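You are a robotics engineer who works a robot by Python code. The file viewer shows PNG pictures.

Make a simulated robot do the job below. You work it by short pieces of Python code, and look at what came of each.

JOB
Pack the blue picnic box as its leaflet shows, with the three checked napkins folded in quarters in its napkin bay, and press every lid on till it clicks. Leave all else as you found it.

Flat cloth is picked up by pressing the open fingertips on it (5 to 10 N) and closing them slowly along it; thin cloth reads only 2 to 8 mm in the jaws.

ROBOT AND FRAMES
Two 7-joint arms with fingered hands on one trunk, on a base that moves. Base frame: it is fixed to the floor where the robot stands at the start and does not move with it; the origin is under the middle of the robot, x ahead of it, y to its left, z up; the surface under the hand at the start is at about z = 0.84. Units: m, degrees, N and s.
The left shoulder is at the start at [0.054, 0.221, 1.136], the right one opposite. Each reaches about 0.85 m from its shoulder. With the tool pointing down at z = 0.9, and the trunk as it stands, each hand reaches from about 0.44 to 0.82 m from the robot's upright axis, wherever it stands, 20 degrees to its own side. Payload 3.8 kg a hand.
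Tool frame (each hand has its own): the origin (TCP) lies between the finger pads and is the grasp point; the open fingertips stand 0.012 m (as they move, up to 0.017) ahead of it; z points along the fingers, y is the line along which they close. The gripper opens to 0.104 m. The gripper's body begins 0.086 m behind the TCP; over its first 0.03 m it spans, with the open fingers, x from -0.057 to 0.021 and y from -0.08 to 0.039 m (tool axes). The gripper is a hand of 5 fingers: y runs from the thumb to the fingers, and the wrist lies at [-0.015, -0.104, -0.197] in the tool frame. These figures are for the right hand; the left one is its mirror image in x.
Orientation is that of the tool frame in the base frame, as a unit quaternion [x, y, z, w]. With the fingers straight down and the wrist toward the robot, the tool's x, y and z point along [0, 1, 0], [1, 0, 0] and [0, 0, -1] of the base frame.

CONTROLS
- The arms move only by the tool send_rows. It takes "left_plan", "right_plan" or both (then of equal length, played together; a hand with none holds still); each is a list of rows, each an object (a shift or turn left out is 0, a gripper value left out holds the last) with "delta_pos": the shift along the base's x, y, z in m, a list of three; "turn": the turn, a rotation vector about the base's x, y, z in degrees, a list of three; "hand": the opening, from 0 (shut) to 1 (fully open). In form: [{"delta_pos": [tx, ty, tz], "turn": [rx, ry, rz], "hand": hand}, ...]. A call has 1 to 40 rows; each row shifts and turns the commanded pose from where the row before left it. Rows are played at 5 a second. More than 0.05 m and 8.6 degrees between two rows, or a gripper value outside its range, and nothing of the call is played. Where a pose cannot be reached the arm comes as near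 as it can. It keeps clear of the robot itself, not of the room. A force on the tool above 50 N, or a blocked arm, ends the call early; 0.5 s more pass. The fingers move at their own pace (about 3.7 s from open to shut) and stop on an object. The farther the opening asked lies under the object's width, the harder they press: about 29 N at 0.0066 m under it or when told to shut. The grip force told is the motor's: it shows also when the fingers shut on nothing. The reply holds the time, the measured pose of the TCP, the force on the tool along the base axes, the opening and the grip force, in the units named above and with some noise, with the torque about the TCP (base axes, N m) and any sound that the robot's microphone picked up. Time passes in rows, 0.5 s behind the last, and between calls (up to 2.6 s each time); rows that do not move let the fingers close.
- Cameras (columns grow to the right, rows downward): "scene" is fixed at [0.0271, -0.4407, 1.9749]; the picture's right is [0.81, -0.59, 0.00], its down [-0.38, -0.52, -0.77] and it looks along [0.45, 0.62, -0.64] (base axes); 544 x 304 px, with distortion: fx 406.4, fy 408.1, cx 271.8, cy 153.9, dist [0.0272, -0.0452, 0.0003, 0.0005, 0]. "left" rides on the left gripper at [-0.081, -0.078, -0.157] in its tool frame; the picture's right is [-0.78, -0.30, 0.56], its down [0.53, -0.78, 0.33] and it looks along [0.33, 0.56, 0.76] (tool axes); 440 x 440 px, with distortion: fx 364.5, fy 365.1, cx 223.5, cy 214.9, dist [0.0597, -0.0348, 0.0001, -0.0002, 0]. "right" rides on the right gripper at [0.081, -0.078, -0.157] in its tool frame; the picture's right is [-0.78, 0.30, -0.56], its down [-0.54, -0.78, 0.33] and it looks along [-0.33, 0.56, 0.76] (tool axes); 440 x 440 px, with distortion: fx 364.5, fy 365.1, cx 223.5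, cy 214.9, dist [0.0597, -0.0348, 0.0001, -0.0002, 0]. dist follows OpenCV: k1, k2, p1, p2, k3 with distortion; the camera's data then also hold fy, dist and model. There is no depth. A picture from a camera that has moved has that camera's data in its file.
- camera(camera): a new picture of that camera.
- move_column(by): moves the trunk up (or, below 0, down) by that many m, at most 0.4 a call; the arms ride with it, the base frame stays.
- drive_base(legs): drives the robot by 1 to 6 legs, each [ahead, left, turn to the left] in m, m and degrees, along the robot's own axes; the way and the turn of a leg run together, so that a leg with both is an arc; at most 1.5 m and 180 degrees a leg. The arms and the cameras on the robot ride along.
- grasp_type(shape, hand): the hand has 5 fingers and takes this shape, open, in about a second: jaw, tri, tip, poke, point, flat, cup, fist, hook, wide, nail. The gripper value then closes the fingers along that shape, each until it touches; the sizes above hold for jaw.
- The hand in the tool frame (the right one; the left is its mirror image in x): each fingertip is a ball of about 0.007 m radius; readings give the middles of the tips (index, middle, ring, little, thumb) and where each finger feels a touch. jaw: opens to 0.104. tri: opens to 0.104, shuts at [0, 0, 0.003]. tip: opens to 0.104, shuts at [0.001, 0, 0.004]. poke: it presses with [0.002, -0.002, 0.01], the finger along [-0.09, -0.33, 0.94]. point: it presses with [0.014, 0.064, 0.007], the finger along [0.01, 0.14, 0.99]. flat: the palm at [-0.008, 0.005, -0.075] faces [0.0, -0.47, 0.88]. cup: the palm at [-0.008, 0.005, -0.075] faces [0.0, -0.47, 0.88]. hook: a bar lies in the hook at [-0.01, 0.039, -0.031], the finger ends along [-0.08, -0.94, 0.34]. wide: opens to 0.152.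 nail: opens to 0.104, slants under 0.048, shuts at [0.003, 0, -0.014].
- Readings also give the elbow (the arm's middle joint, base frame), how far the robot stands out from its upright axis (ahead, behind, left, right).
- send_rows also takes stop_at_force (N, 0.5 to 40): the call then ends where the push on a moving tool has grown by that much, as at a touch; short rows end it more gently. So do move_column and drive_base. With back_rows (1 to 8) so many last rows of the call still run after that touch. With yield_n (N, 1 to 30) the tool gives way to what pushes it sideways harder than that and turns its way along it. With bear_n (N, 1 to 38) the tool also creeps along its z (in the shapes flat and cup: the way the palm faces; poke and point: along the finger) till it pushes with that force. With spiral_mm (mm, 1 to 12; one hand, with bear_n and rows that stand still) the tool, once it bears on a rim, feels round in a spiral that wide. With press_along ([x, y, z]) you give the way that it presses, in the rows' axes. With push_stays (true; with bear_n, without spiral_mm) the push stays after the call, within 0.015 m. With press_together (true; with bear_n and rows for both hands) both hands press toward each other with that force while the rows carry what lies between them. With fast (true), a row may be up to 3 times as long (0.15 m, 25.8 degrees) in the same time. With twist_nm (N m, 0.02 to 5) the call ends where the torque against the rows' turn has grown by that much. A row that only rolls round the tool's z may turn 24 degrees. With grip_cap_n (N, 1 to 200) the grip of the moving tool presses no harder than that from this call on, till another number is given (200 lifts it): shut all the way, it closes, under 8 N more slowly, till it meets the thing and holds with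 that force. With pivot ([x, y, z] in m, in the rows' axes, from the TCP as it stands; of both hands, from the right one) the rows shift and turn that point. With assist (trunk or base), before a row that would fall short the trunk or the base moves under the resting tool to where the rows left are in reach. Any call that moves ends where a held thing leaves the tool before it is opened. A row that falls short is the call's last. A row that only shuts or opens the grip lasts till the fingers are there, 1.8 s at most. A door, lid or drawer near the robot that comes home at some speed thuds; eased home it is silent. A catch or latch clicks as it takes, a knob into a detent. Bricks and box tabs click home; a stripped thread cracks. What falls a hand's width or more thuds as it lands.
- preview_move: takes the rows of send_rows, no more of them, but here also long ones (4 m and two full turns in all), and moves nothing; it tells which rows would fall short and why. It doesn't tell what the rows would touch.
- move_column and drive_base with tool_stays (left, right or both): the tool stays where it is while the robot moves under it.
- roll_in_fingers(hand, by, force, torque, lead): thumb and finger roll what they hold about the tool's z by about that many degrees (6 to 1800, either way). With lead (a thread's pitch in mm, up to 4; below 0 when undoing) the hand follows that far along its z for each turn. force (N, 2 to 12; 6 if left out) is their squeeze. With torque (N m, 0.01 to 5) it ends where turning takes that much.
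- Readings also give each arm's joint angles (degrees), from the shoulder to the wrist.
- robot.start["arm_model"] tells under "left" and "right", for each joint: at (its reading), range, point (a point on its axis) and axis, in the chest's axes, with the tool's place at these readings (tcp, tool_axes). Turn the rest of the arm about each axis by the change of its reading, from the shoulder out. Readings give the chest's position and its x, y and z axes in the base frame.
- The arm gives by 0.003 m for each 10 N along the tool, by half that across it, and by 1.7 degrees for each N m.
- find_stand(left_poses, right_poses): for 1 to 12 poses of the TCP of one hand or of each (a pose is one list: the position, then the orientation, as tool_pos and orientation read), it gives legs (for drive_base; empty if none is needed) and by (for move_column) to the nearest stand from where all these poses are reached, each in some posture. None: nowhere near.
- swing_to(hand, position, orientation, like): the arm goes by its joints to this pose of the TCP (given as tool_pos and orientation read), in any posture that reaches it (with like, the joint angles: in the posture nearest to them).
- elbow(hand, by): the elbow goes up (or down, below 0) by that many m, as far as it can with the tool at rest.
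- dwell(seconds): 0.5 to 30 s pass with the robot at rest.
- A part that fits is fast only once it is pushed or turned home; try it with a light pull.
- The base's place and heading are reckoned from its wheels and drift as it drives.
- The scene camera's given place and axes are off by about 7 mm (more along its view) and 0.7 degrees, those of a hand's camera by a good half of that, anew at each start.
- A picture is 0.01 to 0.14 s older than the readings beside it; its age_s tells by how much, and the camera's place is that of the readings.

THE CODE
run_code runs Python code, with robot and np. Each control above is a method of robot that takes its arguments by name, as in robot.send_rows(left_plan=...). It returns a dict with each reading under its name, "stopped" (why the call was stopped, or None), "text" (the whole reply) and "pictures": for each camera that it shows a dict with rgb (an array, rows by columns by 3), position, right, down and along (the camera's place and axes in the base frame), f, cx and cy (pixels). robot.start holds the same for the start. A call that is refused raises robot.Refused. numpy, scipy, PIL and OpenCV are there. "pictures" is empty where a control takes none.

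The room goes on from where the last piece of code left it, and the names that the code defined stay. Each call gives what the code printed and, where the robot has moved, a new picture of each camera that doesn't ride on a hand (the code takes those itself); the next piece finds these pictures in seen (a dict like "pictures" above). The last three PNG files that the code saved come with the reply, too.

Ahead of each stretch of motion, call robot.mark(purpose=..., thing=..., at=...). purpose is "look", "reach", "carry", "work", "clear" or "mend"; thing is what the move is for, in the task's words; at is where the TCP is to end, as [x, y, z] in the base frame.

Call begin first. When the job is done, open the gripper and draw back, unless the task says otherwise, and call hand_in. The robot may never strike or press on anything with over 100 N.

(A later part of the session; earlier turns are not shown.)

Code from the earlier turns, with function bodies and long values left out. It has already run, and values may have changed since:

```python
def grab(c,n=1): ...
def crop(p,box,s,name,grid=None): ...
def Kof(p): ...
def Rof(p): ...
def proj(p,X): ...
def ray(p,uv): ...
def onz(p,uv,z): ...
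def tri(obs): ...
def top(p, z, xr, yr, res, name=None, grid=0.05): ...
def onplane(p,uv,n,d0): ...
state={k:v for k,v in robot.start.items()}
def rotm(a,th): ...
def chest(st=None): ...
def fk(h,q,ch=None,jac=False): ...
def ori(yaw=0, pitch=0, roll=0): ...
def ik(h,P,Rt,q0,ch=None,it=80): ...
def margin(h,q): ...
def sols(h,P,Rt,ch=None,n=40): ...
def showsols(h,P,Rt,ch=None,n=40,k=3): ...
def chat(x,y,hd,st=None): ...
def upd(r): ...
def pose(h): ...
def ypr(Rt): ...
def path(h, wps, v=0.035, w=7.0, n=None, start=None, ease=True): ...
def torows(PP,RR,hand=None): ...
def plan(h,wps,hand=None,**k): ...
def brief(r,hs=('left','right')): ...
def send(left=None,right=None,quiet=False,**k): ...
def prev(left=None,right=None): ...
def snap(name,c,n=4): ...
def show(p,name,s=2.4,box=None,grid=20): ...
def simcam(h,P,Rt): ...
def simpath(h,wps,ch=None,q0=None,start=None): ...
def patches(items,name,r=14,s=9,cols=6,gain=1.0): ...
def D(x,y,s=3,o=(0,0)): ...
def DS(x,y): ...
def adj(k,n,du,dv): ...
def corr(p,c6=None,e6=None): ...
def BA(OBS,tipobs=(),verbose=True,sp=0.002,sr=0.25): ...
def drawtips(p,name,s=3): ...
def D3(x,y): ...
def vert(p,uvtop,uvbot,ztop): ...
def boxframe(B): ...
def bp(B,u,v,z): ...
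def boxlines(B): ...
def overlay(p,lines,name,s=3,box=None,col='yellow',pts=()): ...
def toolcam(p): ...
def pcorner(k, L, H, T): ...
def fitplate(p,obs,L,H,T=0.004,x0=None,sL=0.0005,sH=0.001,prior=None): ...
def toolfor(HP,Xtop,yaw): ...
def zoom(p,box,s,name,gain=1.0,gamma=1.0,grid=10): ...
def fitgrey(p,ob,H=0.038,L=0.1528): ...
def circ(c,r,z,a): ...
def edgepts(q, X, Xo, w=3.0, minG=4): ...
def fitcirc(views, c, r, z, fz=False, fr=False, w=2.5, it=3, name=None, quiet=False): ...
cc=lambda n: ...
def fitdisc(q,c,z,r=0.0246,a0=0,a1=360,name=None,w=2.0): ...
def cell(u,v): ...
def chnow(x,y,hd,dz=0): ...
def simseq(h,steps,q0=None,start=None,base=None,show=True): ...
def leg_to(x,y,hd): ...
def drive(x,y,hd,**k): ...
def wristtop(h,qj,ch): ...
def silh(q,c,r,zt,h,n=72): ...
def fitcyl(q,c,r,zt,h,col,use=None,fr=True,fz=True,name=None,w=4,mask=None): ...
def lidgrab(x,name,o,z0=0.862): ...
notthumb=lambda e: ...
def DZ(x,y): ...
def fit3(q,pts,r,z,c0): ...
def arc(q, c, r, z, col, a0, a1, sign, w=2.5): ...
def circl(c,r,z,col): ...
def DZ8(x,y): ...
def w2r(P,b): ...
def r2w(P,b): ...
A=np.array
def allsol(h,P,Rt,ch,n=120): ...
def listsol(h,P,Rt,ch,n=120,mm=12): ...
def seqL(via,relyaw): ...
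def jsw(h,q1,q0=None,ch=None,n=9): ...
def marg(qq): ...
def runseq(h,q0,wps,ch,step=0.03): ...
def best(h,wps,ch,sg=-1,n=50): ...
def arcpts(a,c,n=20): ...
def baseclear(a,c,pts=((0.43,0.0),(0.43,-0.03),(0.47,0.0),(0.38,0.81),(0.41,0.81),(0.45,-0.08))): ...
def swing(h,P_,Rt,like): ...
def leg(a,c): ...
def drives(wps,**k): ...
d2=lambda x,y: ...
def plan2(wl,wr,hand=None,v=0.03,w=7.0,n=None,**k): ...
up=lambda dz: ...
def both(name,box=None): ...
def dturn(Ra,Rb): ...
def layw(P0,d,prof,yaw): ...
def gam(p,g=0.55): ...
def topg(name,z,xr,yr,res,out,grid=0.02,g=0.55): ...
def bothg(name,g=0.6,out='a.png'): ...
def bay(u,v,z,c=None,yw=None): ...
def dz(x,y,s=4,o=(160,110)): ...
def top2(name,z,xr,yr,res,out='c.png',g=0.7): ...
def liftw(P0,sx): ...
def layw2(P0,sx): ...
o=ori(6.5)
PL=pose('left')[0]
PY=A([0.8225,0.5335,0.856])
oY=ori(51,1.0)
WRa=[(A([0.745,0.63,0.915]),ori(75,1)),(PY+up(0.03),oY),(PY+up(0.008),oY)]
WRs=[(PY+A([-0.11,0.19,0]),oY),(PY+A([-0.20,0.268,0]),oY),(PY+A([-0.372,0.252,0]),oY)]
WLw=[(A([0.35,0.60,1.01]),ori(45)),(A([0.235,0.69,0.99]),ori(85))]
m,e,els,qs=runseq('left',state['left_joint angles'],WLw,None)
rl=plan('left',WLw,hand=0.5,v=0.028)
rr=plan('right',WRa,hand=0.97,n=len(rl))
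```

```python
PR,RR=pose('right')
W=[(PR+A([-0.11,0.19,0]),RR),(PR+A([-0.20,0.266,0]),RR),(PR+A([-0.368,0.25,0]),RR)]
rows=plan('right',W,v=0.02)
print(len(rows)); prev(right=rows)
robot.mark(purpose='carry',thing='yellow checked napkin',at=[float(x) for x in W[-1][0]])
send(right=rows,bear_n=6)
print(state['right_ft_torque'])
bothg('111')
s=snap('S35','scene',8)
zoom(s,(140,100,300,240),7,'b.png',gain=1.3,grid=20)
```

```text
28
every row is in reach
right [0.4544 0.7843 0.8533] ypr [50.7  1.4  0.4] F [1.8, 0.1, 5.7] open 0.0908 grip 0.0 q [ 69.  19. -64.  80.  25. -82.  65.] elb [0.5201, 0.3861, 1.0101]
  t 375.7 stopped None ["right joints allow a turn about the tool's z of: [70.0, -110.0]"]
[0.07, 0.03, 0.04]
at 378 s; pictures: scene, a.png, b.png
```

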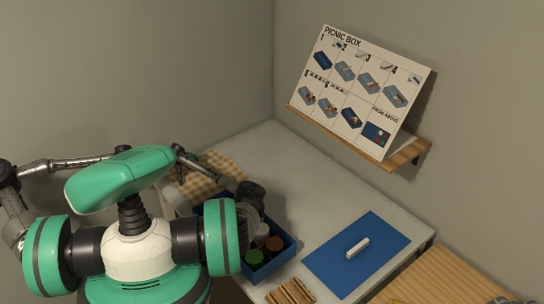

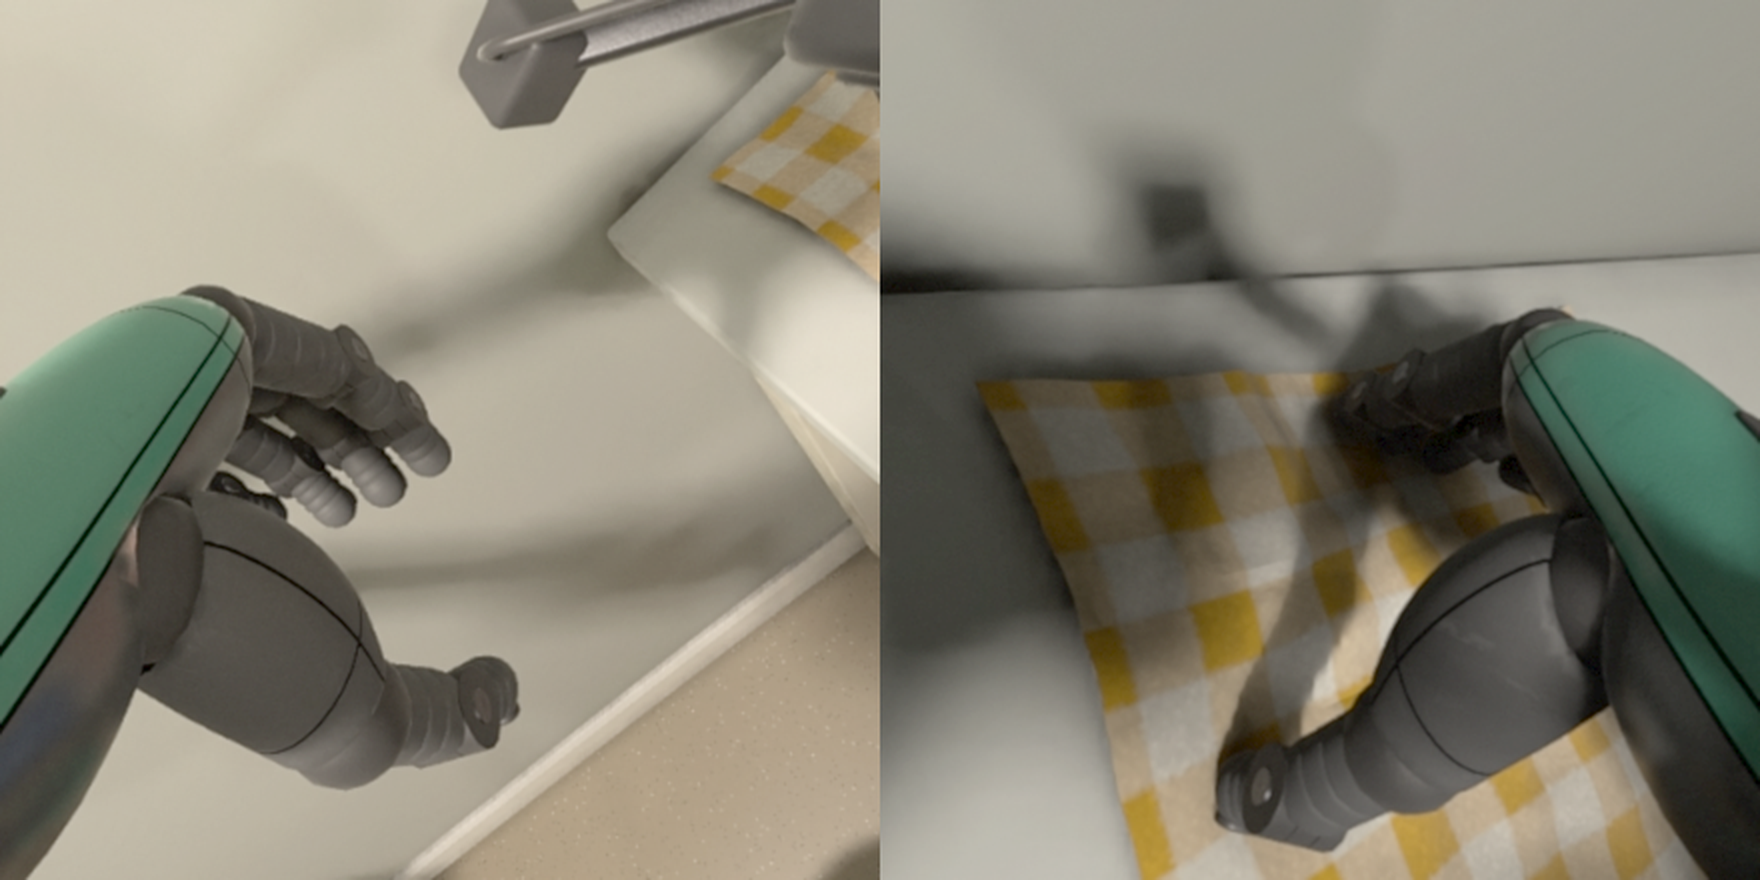

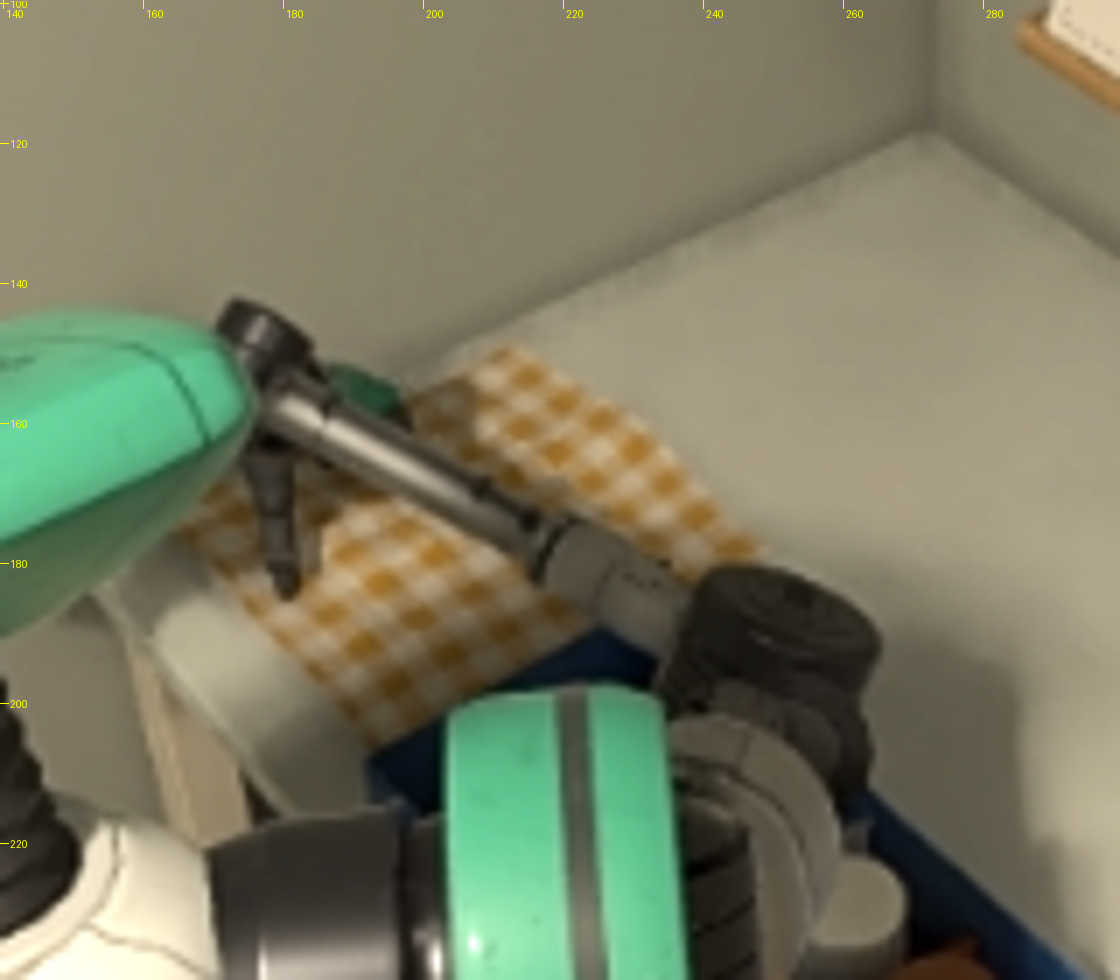

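```python
robot.mark(purpose='reach',thing='yellow checked napkin',at=[0.636,0.737,0.856])
PR=pose('right')[0]
wr=[(PR+up(0.04),oY),(A([0.54,0.745,0.945]),ori(75,0.5)),(A([0.64,0.705,0.975]),ori(95,0.5))]
rr=plan('right',wr,hand=0.5,v=0.028)
rl=[{}]*4+plan('left',[(A([0.415,0.685,0.975]),ori(94,0))],n=len(rr)-4)
prev(left=rl,right=rr)
send(left=rl+[{}],right=rr+[{}])
bothg('112',g=0.8)
top2('112',0.847,(0.36,0.70),(0.56,0.90),0.0004,g=0.9)
```

```text
every row is in reach
left [0.4153 0.6847 0.9747] ypr [94.1 -0.2 -0.3] F [-0.1, -0.3, 0.1] open 0.0513 grip 0.2 q [110.   4. -97.  84.  67. -97. 108.] elb [0.0829, 0.6352, 1.1929]
right [0.6402 0.7039 0.9704] ypr [95.2  0.1 -0.3] F [0.5, -0.3, -0.8] open 0.0513 grip 0.0 q [ 73.  45. -45.  78.  72. -74. -10.] elb [0.6099, 0.2919, 1.0641]
  t 380.8 stopped None ["left joints allow a turn about the tool's z of: [170.0, -60.0]", "right joints allow a turn about the tool's z of: [140.0, -50.0]"]
at 381 s; pictures: scene, a.png, c.png
```

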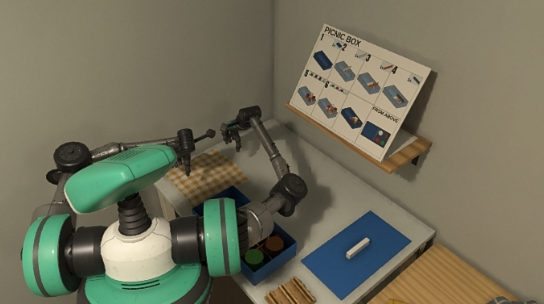

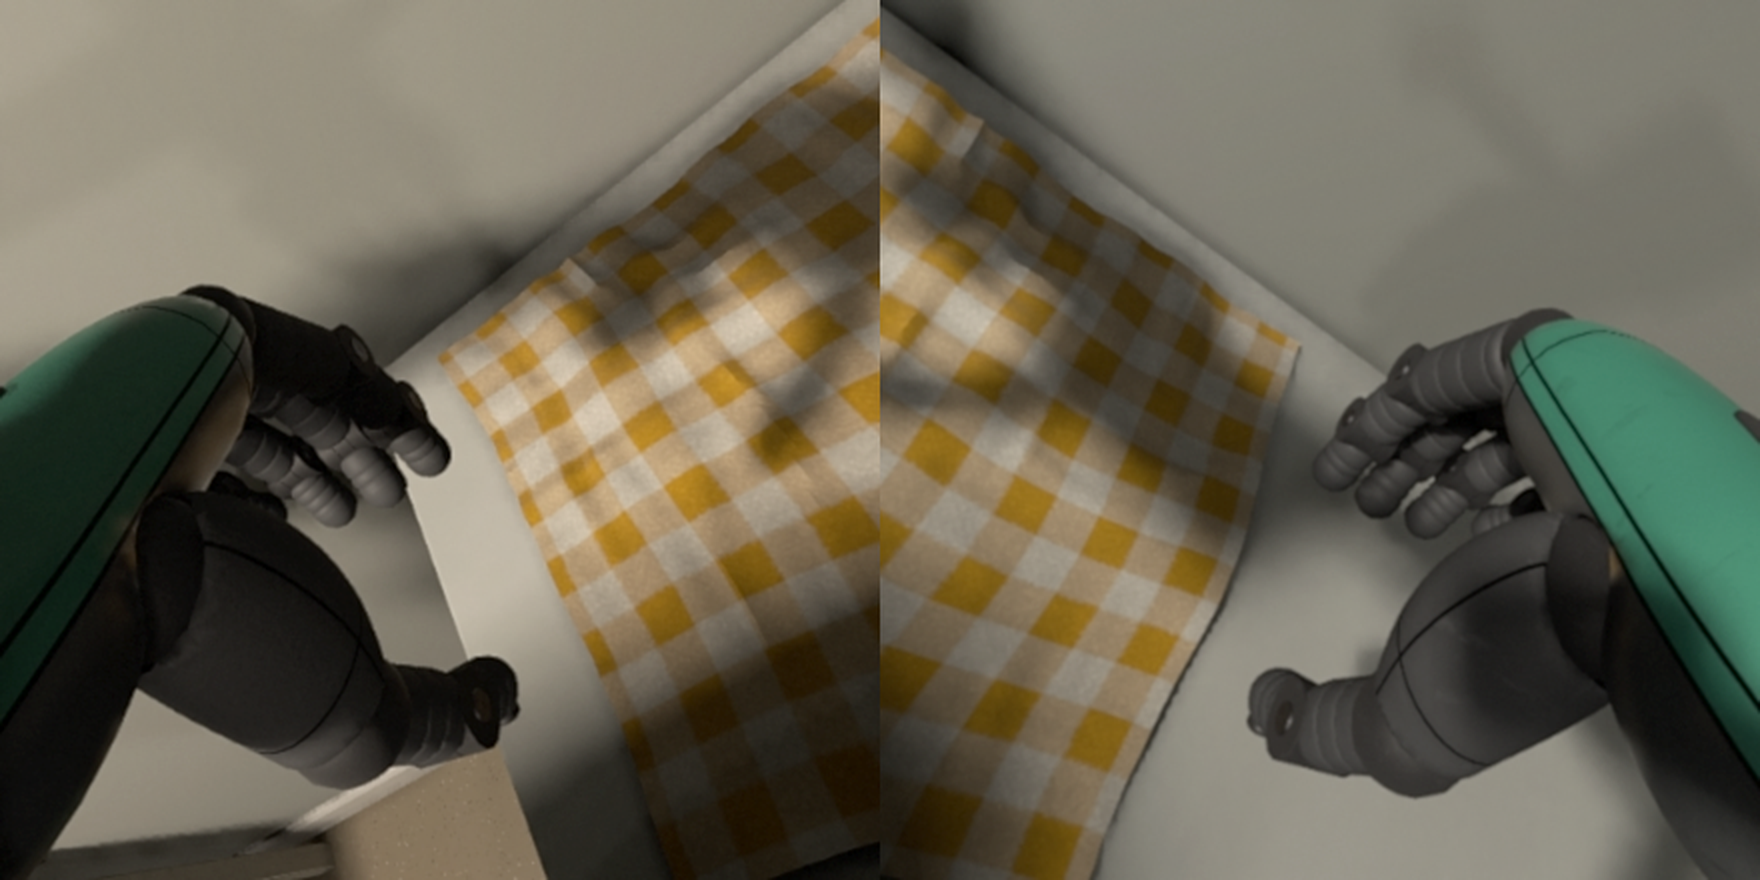

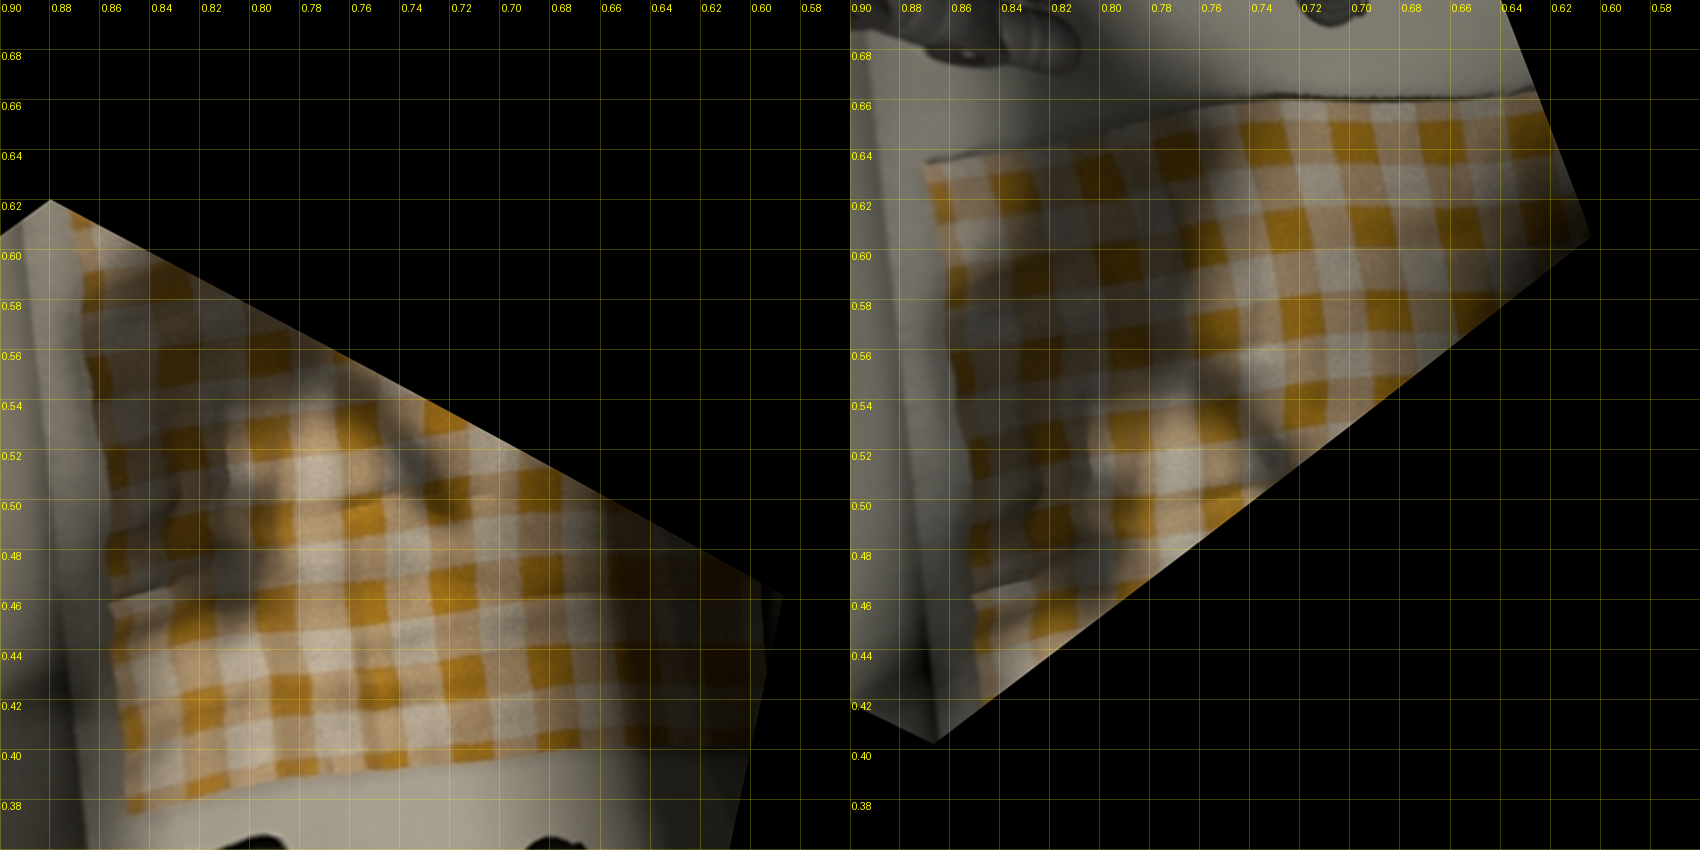

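```python
PL=A([0.417,0.7215,0.857]);PR=A([0.636,0.743,0.857])
oL=ori(95.5,0.0); oR=ori(95.5,0.4)
rl,rr=plan2([(PL+up(0.035),oL),(PL+up(0.005),oL)],[(PR+up(0.035),oR),(PR+up(0.001),oR)],v=0.022)
send(left=rl,right=rr)
robot.mark(purpose='work',thing='yellow checked napkin',at=list(map(float,PL)))
send(left=[{}]*5,right=[{}]*5,bear_n=8.5,grip_cap_n=25)
print(state['left_ft_torque'],state['right_ft_torque'])
bothg('113',g=0.7)
```

```text
left [0.4172 0.7223 0.8622] ypr [95.   0.   0.2] F [-0.2, -0.1, 0.4] open 0.0513 grip 0.0 q [ 100.    2. -105.   76.   59.  -87.  109.] elb [0.093, 0.636, 1.1381]
right [0.6363 0.7428 0.858 ] ypr [95.3  0.3 -0. ] F [0.5, -0.4, -0.5] open 0.0513 grip 0.1 q [ 68.  37. -49.  65.  69. -61. -16.] elb [0.5849, 0.3191, 1.0289]
  t 382.9 stopped None ["left joints allow a turn about the tool's z of: [150.0, -50.0]", "right joints allow a turn about the tool's z of: [120.0, -30.0]"]
left [0.4164 0.7218 0.8551] ypr [95.2 -0.   0. ] F [-0.5, 0.3, 9.0] open 0.0519 grip 0.0 q [  99.    2. -105.   75.   58.  -86.  110.] elb [0.0931, 0.6349, 1.132]
right [0.6352 0.7434 0.8545] ypr [95.   0.4 -0.2] F [1.4, 0.4, 9.3] open 0.052 grip 0.0 q [ 67.  37. -49.  64.  68. -60. -16.] elb [0.583, 0.3212, 1.028]
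  t 384.2 stopped None ['left_mean force: [-0.17, 0.24, 4.92]', 'right_mean force: [0.93, 0.17, 5.12]', "left joints allow a turn about the tool's z of: [150.0, -50.0]", "right joints allow a turn about the tool's z of: [120.0, -30.0]"]
[-0.04, 0.02, 0.06] [-0.07, 0.02, 0.03]
at 384 s; pictures: scene, a.png
```

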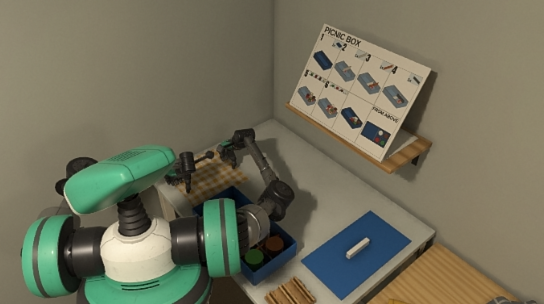

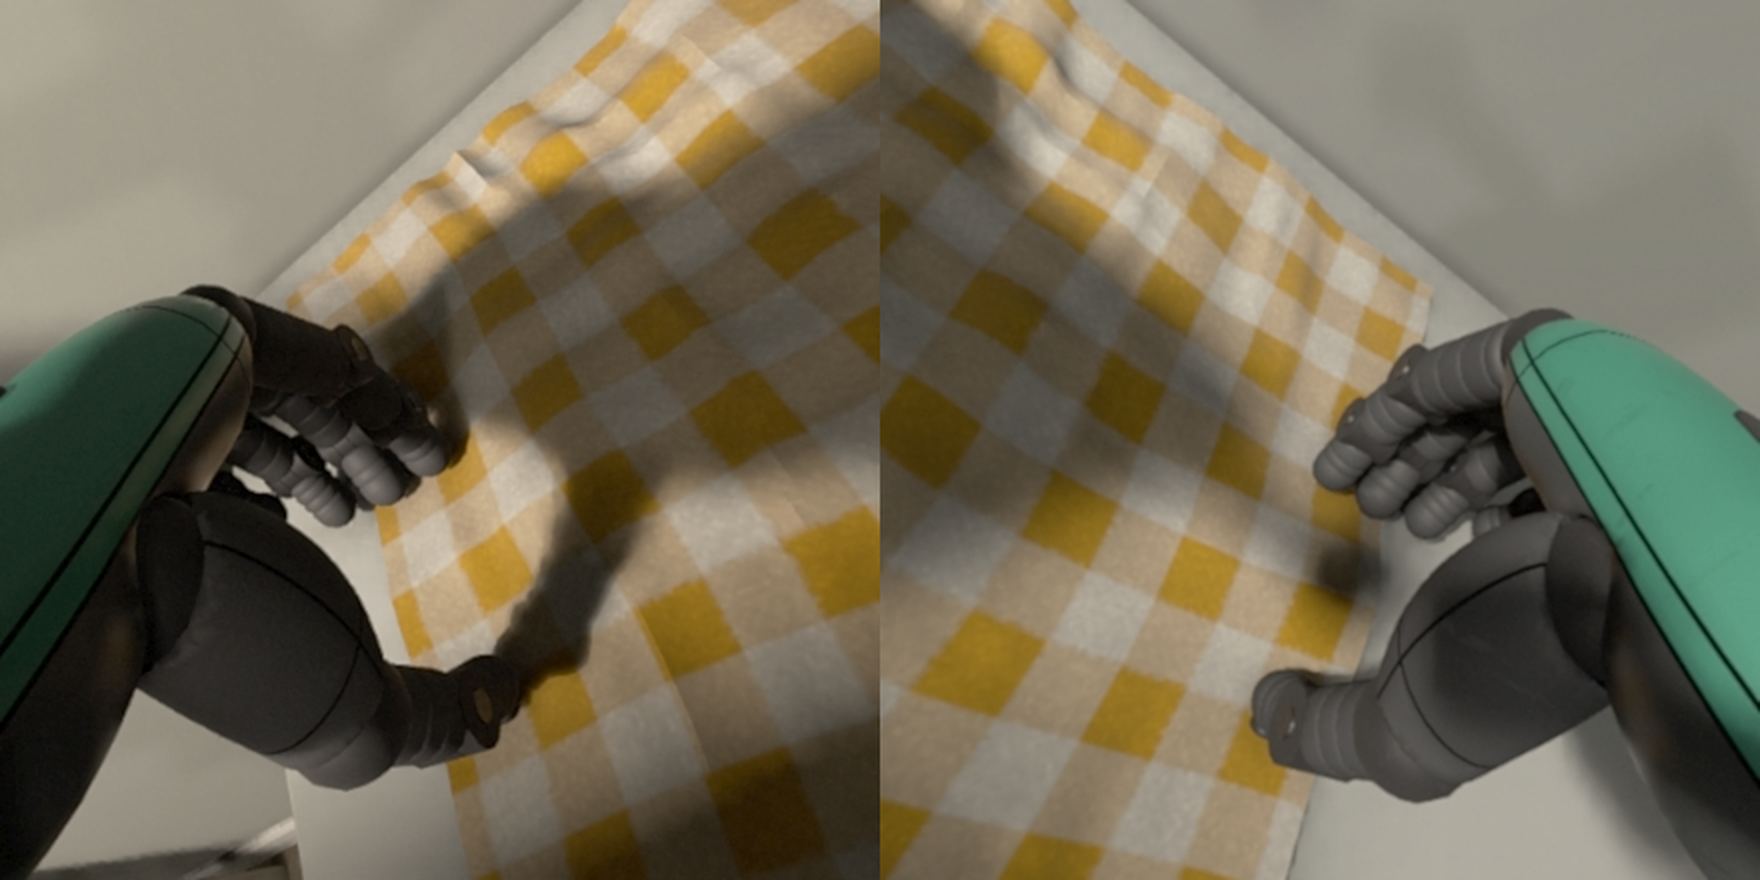

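```python
rl=[{'hand':0.0},{}]
send(left=rl,right=rl,bear_n=8.5)
print(state['left_fingertips'],state['right_fingertips'])
bothg('114',g=0.7)
top2('114',0.847,(0.36,0.70),(0.60,0.90),0.0004,g=0.8)
```

```text
left [0.418  0.7216 0.8558] ypr [95.   0.2 -0. ] F [3.7, 0.5, 6.7] open 0.0 grip 25.6 q [  99.    1. -105.   75.   58.  -86.  110.] elb [0.0941, 0.6349, 1.132]
right [0.635  0.7432 0.8546] ypr [95.2  0.6 -0. ] F [-1.6, -2.4, 7.8] open 0.0 grip 25.0 q [ 67.  37. -49.  64.  68. -60. -16.] elb [0.584, 0.32, 1.027]
  t 387.7 stopped None ['left_mean force: [2.97, -0.12, 7.46]', 'right_mean force: [-1.12, -2.15, 7.7]', 'right_touch: [-, -, -, -, [0.0041, -0.0126, 0.0123]]', "left joints allow a turn about the tool's z of: [150.0, -50.0]", "right joints allow a turn about the tool's z of: [120.0, -30.0]"]
[[-0.0063, 0.0029, 0.0045], [0.0123, 0.0018, 0.0047], [0.0286, 0.0, 0.0001], [0.0419, 0.003, -0.0114], [0.0034, -0.0071, 0.0031]] [[0.0061, 0.0033, 0.0039], [-0.0119, 0.0017, 0.0045], [-0.0275, -0.0001, 0.001], [-0.0431, 0.0016, -0.0119], [0.0011, -0.0081, 0.0028]]
at 388 s; pictures: scene, a.png, c.png
```

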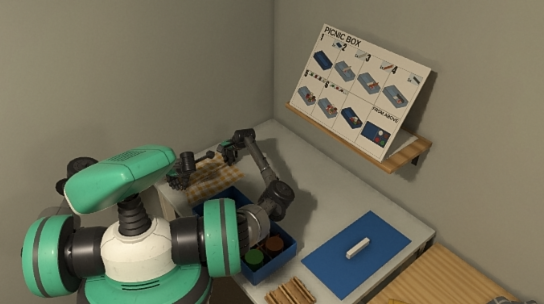

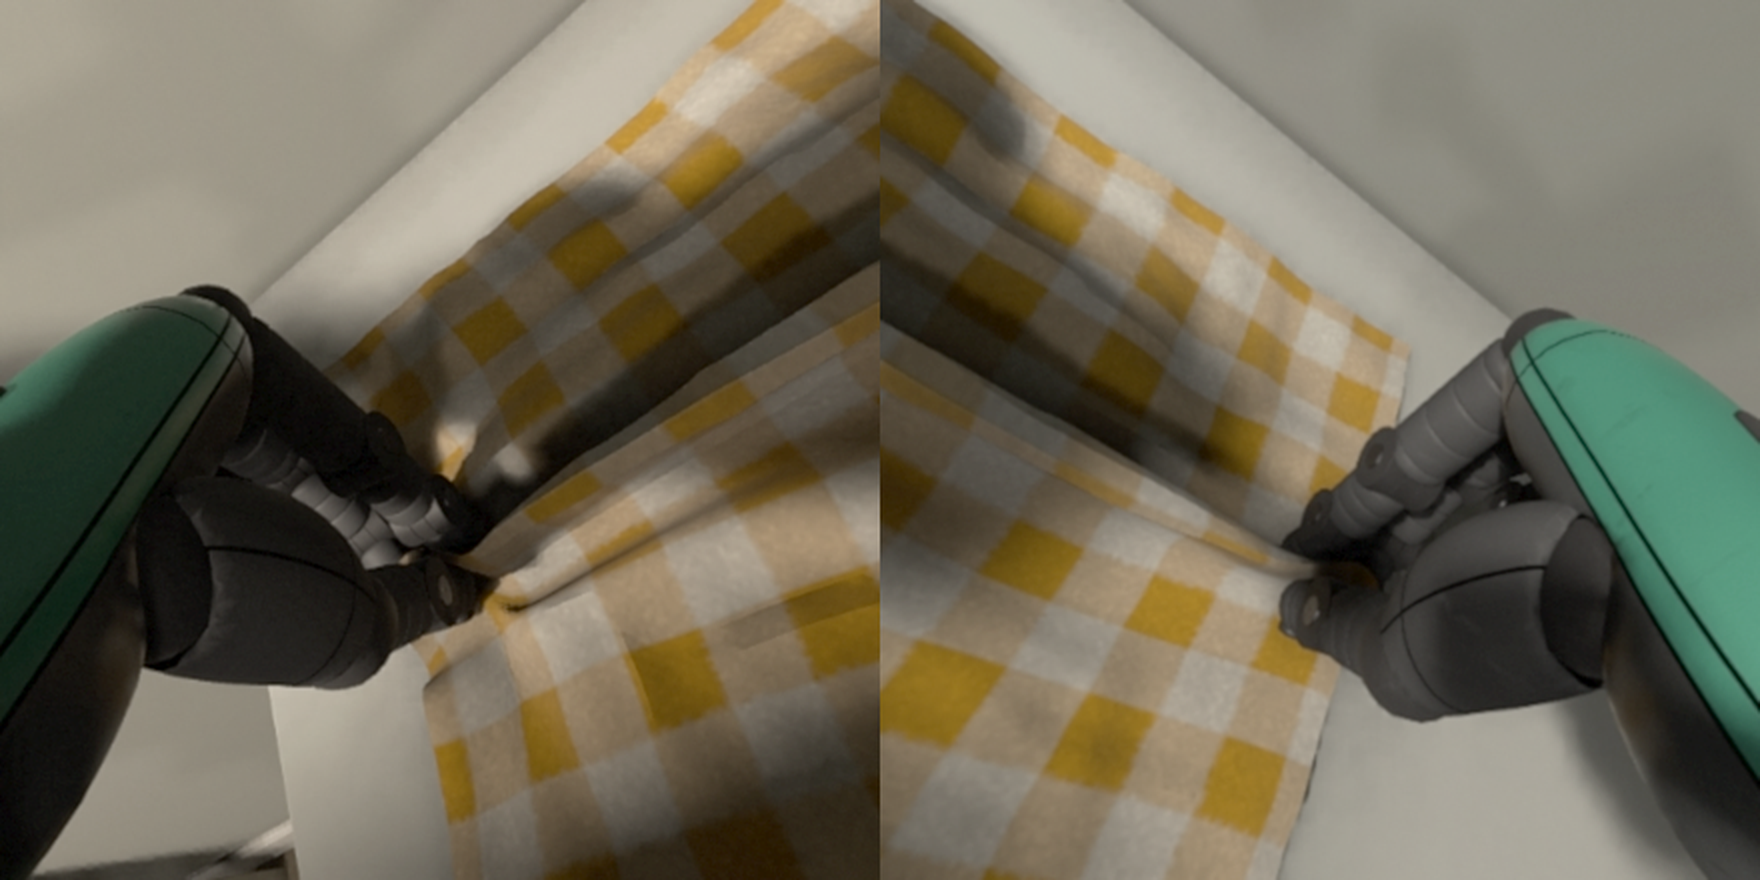

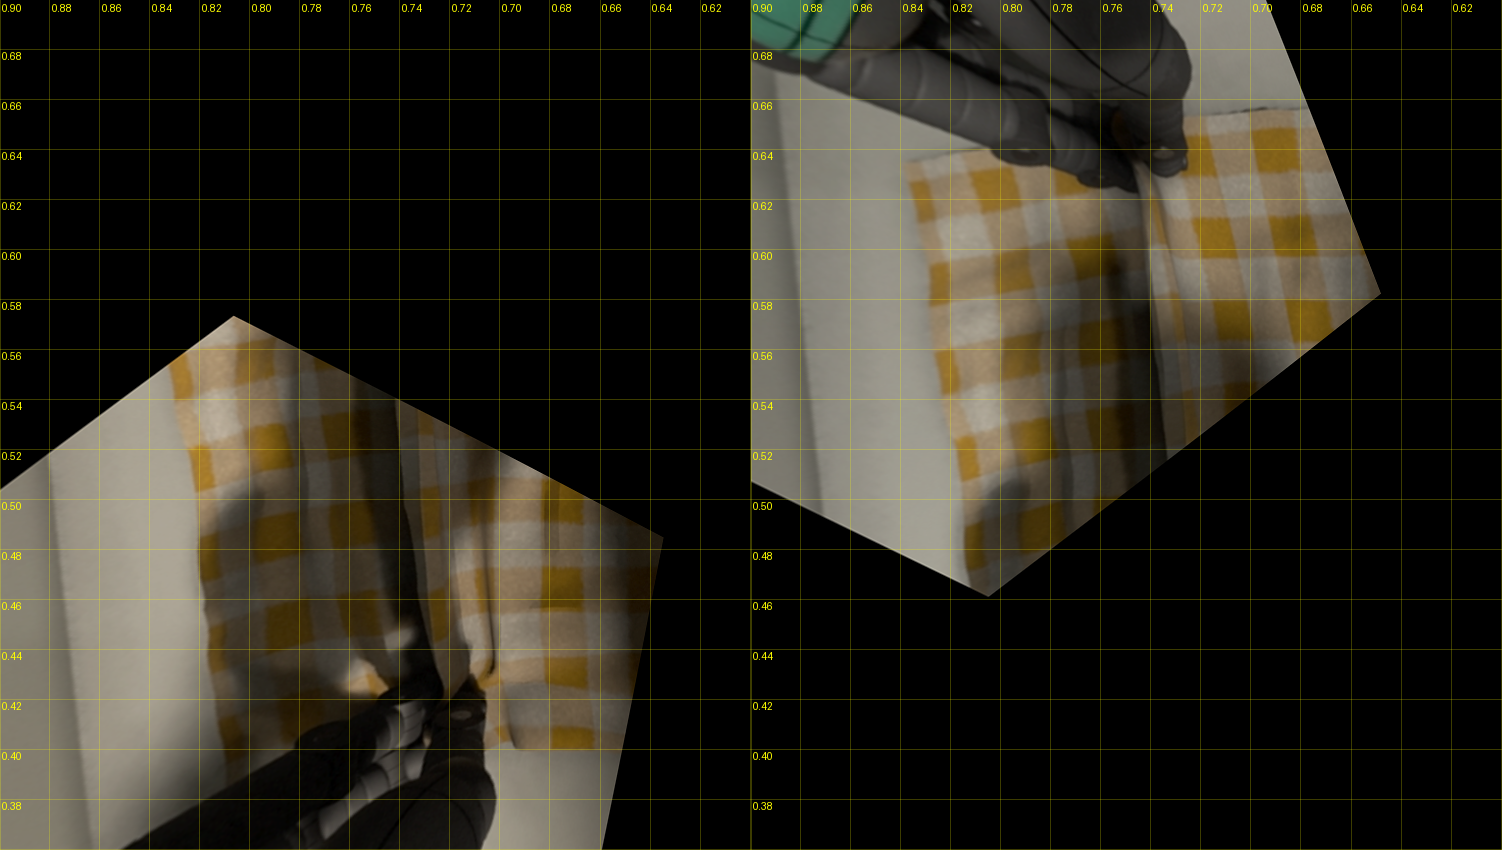

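```python
PL=pose('left')[0];PR=pose('right')[0]
ex=A([np.cos(np.radians(5.5)),np.sin(np.radians(5.5)),0]); ey=A([-ex[1],ex[0],0])
o=ori(95.3,0.3)
def liftw(P0,sx): return [(P0+up(0.07)+sx*0.0004*ex+0.004*ey,o),(P0+up(0.136)+sx*0.0004*ex+0.06*ey,o)]
rl,rr=plan2(liftw(PL,1),liftw(PR,-1),v=0.017)
prev(left=rl,right=rr)
robot.mark(purpose='work',thing='yellow checked napkin',at=[0.412,0.78,0.992])
send(left=rl+[{}],right=rr+[{}])
bothg('115',g=0.7)
s=snap('S36','scene',8)
zoom(s,(140,100,300,240),7,'b.png',gain=1.3,grid=20)
```

```text
every row is in reach
left [0.412  0.782  0.9872] ypr [95.6  0.1  0.3] F [1.8, 0.0, 0.1] open 0.0 grip 24.7 q [108.   4. -96.  67.  64. -92.  94.] elb [0.0811, 0.6368, 1.1871]
right [0.6293 0.8033 0.9838] ypr [95.6  0.3  0.1] F [-1.6, -1.1, -0.7] open 0.0 grip 24.9 q [ 87.  23. -48.  43.  67. -71. -21.] elb [0.5509, 0.3962, 1.1058]
  t 390.8 stopped None ["left joints allow a turn about the tool's z of: [130.0, -40.0]", "right joints allow a turn about the tool's z of: [90.0, -10.0]"]
at 392 s; pictures: scene, a.png, b.png
```

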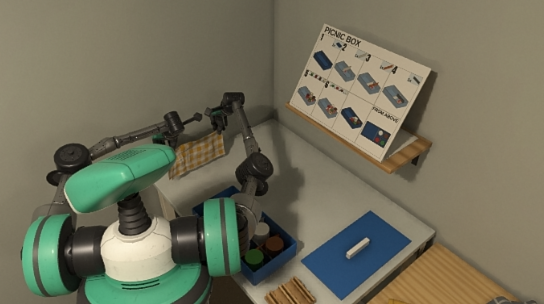

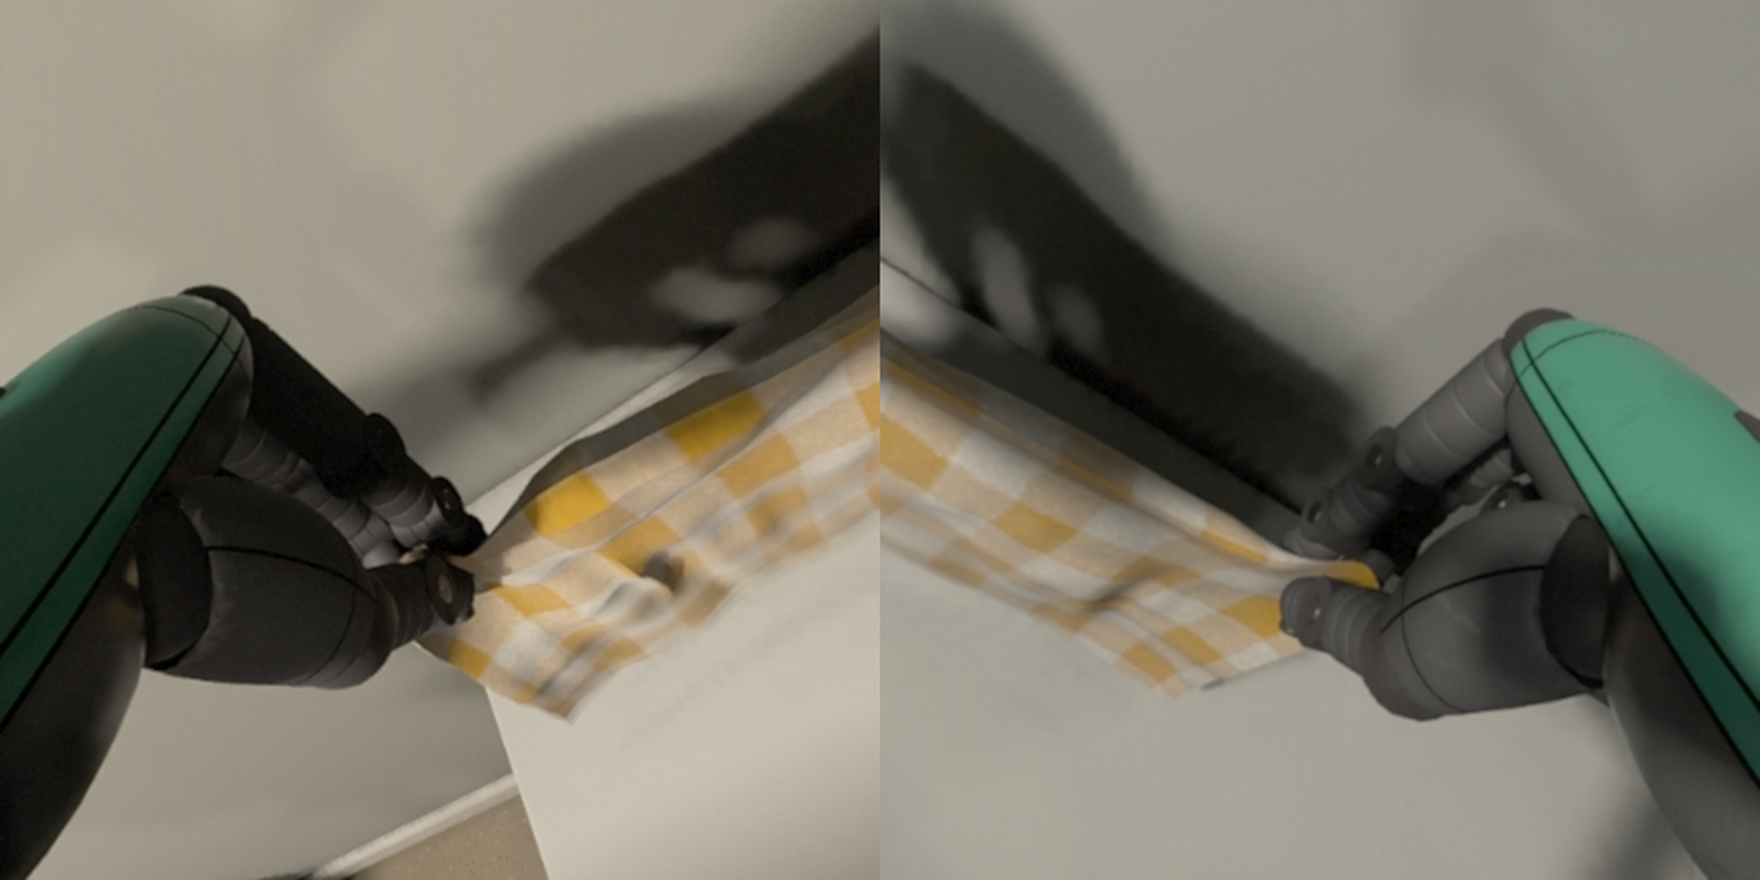

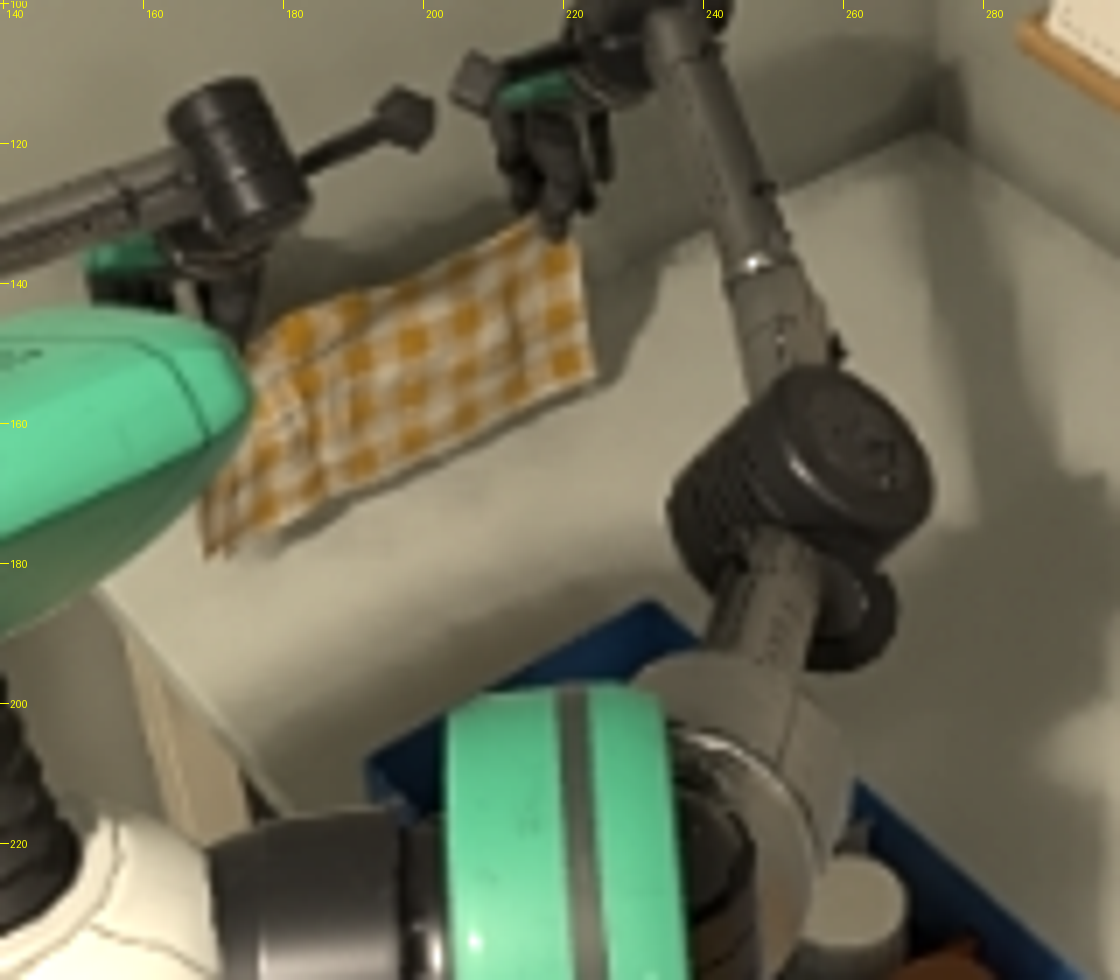

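```python
PL=pose('left')[0];PR=pose('right')[0]
prof=[(0.015,0.972,1),(0.06,0.945,6),(0.112,0.908,12),(0.148,0.886,17)]
rl,rr=plan2(layw(PL,-ey,prof,95.3),layw(PR,-ey,[(a_,b_-0.002,c_) for a_,b_,c_ in prof],95.3),v=0.015)
prev(left=rl,right=rr)
m,e,els,qs=runseq('left',state['left_joint angles'],layw(PL,-ey,prof,95.3),None); print(m,np.round(qs[-1]))
robot.mark(purpose='work',thing='yellow checked napkin',at=[0.426,0.635,0.886])
send(left=rl,right=rr)
bothg('116',g=0.6)
```

```text
every row is in reach
10.736813493084668 [ 102.  -10. -108.   85.   51. -104.  126.]
left [0.4261 0.6346 0.8866] ypr [95.3 17.3 -0.1] F [2.7, 0.4, 0.1] open 0.0 grip 24.9 q [  90.   -7.  -99.   85.   36. -112.  119.] elb [0.1279, 0.6071, 1.0949]
right [0.6428 0.6561 0.8846] ypr [95.3 16.6  0. ] F [-3.2, -0.6, -0.2] open 0.0 grip 25.0 q [ 44.  62. -36.  95.  80. -42. -15.] elb [0.618, 0.1769, 1.0301]
  t 394.9 stopped None ["left joints allow a turn about the tool's z of: [210.0, -40.0]", "right joints allow a turn about the tool's z of: [180.0, -150.0]"]
at 395 s; pictures: scene, a.png
```

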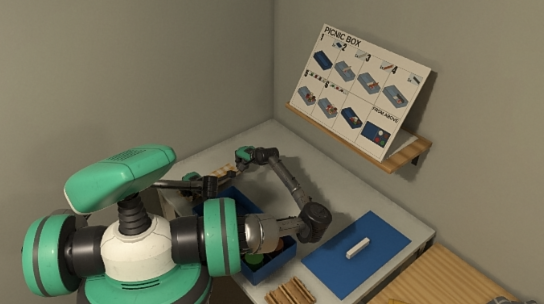

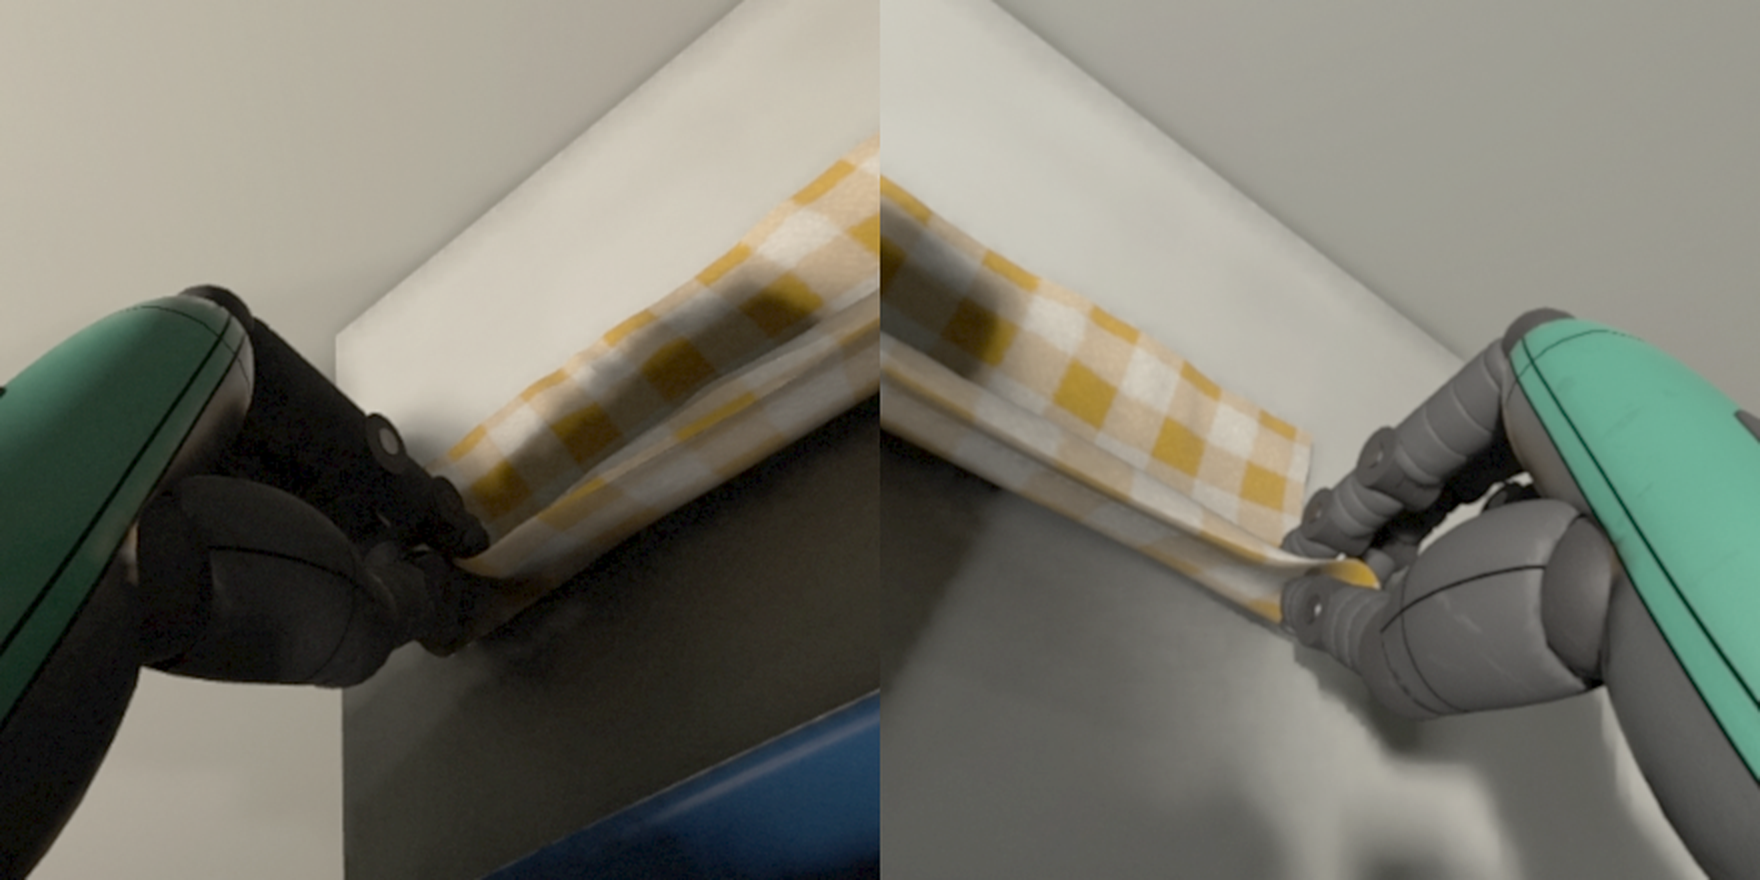

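```python
PL=pose('left')[0];PR=pose('right')[0]
robot.mark(purpose='clear',thing='yellow checked napkin',at=[0.425,0.65,0.965])
send(left=[{'hand':0.33},{}],right=[{'hand':0.33},{}])
rl,rr=plan2([(PL+up(0.035),ori(95,11)),(PL+up(0.078)+0.012*ey,ori(88,2))],[(PR+up(0.035),ori(95,11)),(PR+up(0.078)+0.008*ey+0.01*ex,ori(94,2))],v=0.018)
prev(left=rl,right=rr)
send(left=rl,right=rr)
bothg('117')
top2('117',0.851,(0.36,0.70),(0.56,0.80),0.0004)
```

```text
left [0.4258 0.6347 0.8863] ypr [95.3 17.2  0. ] F [-0.1, -0.1, 0.0] open 0.0348 grip 0.1 q [  90.   -7.  -99.   86.   36. -112.  119.] elb [0.128, 0.608, 1.095]
right [0.6443 0.6556 0.8842] ypr [95.3 16.6  0. ] F [-0.6, -0.3, -0.3] open 0.0335 grip 0.0 q [ 44.  62. -36.  95.  80. -42. -15.] elb [0.618, 0.1769, 1.0301]
  t 396.0 stopped None ['left_mean force: [1.03, 0.18, 0.07]', 'right_mean force: [-1.57, -0.37, -0.21]', "left joints allow a turn about the tool's z of: [210.0, -40.0]", "right joints allow a turn about the tool's z of: [180.0, -150.0]"]
every row is in reach
left [0.4248 0.6467 0.9649] ypr [88.1  2.  -0.3] F [0.0, 0.0, 0.2] open 0.035 grip 0.1 q [ 101.    2.  -89.   89.   55. -103.  106.] elb [0.091, 0.6361, 1.153]
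right [0.6516 0.6657 0.9623] ypr [94.1  2.   0. ] F [0.3, -0.6, -0.9] open 0.0337 grip 0.2 q [ 66.  53. -40.  87.  74. -71.  -9.] elb [0.6219, 0.2462, 1.0552]
  t 397.9 stopped None ["left joints allow a turn about the tool's z of: [180.0, -60.0]", "right joints allow a turn about the tool's z of: [160.0, -70.0]"]
at 398 s; pictures: scene, a.png, c.png
```

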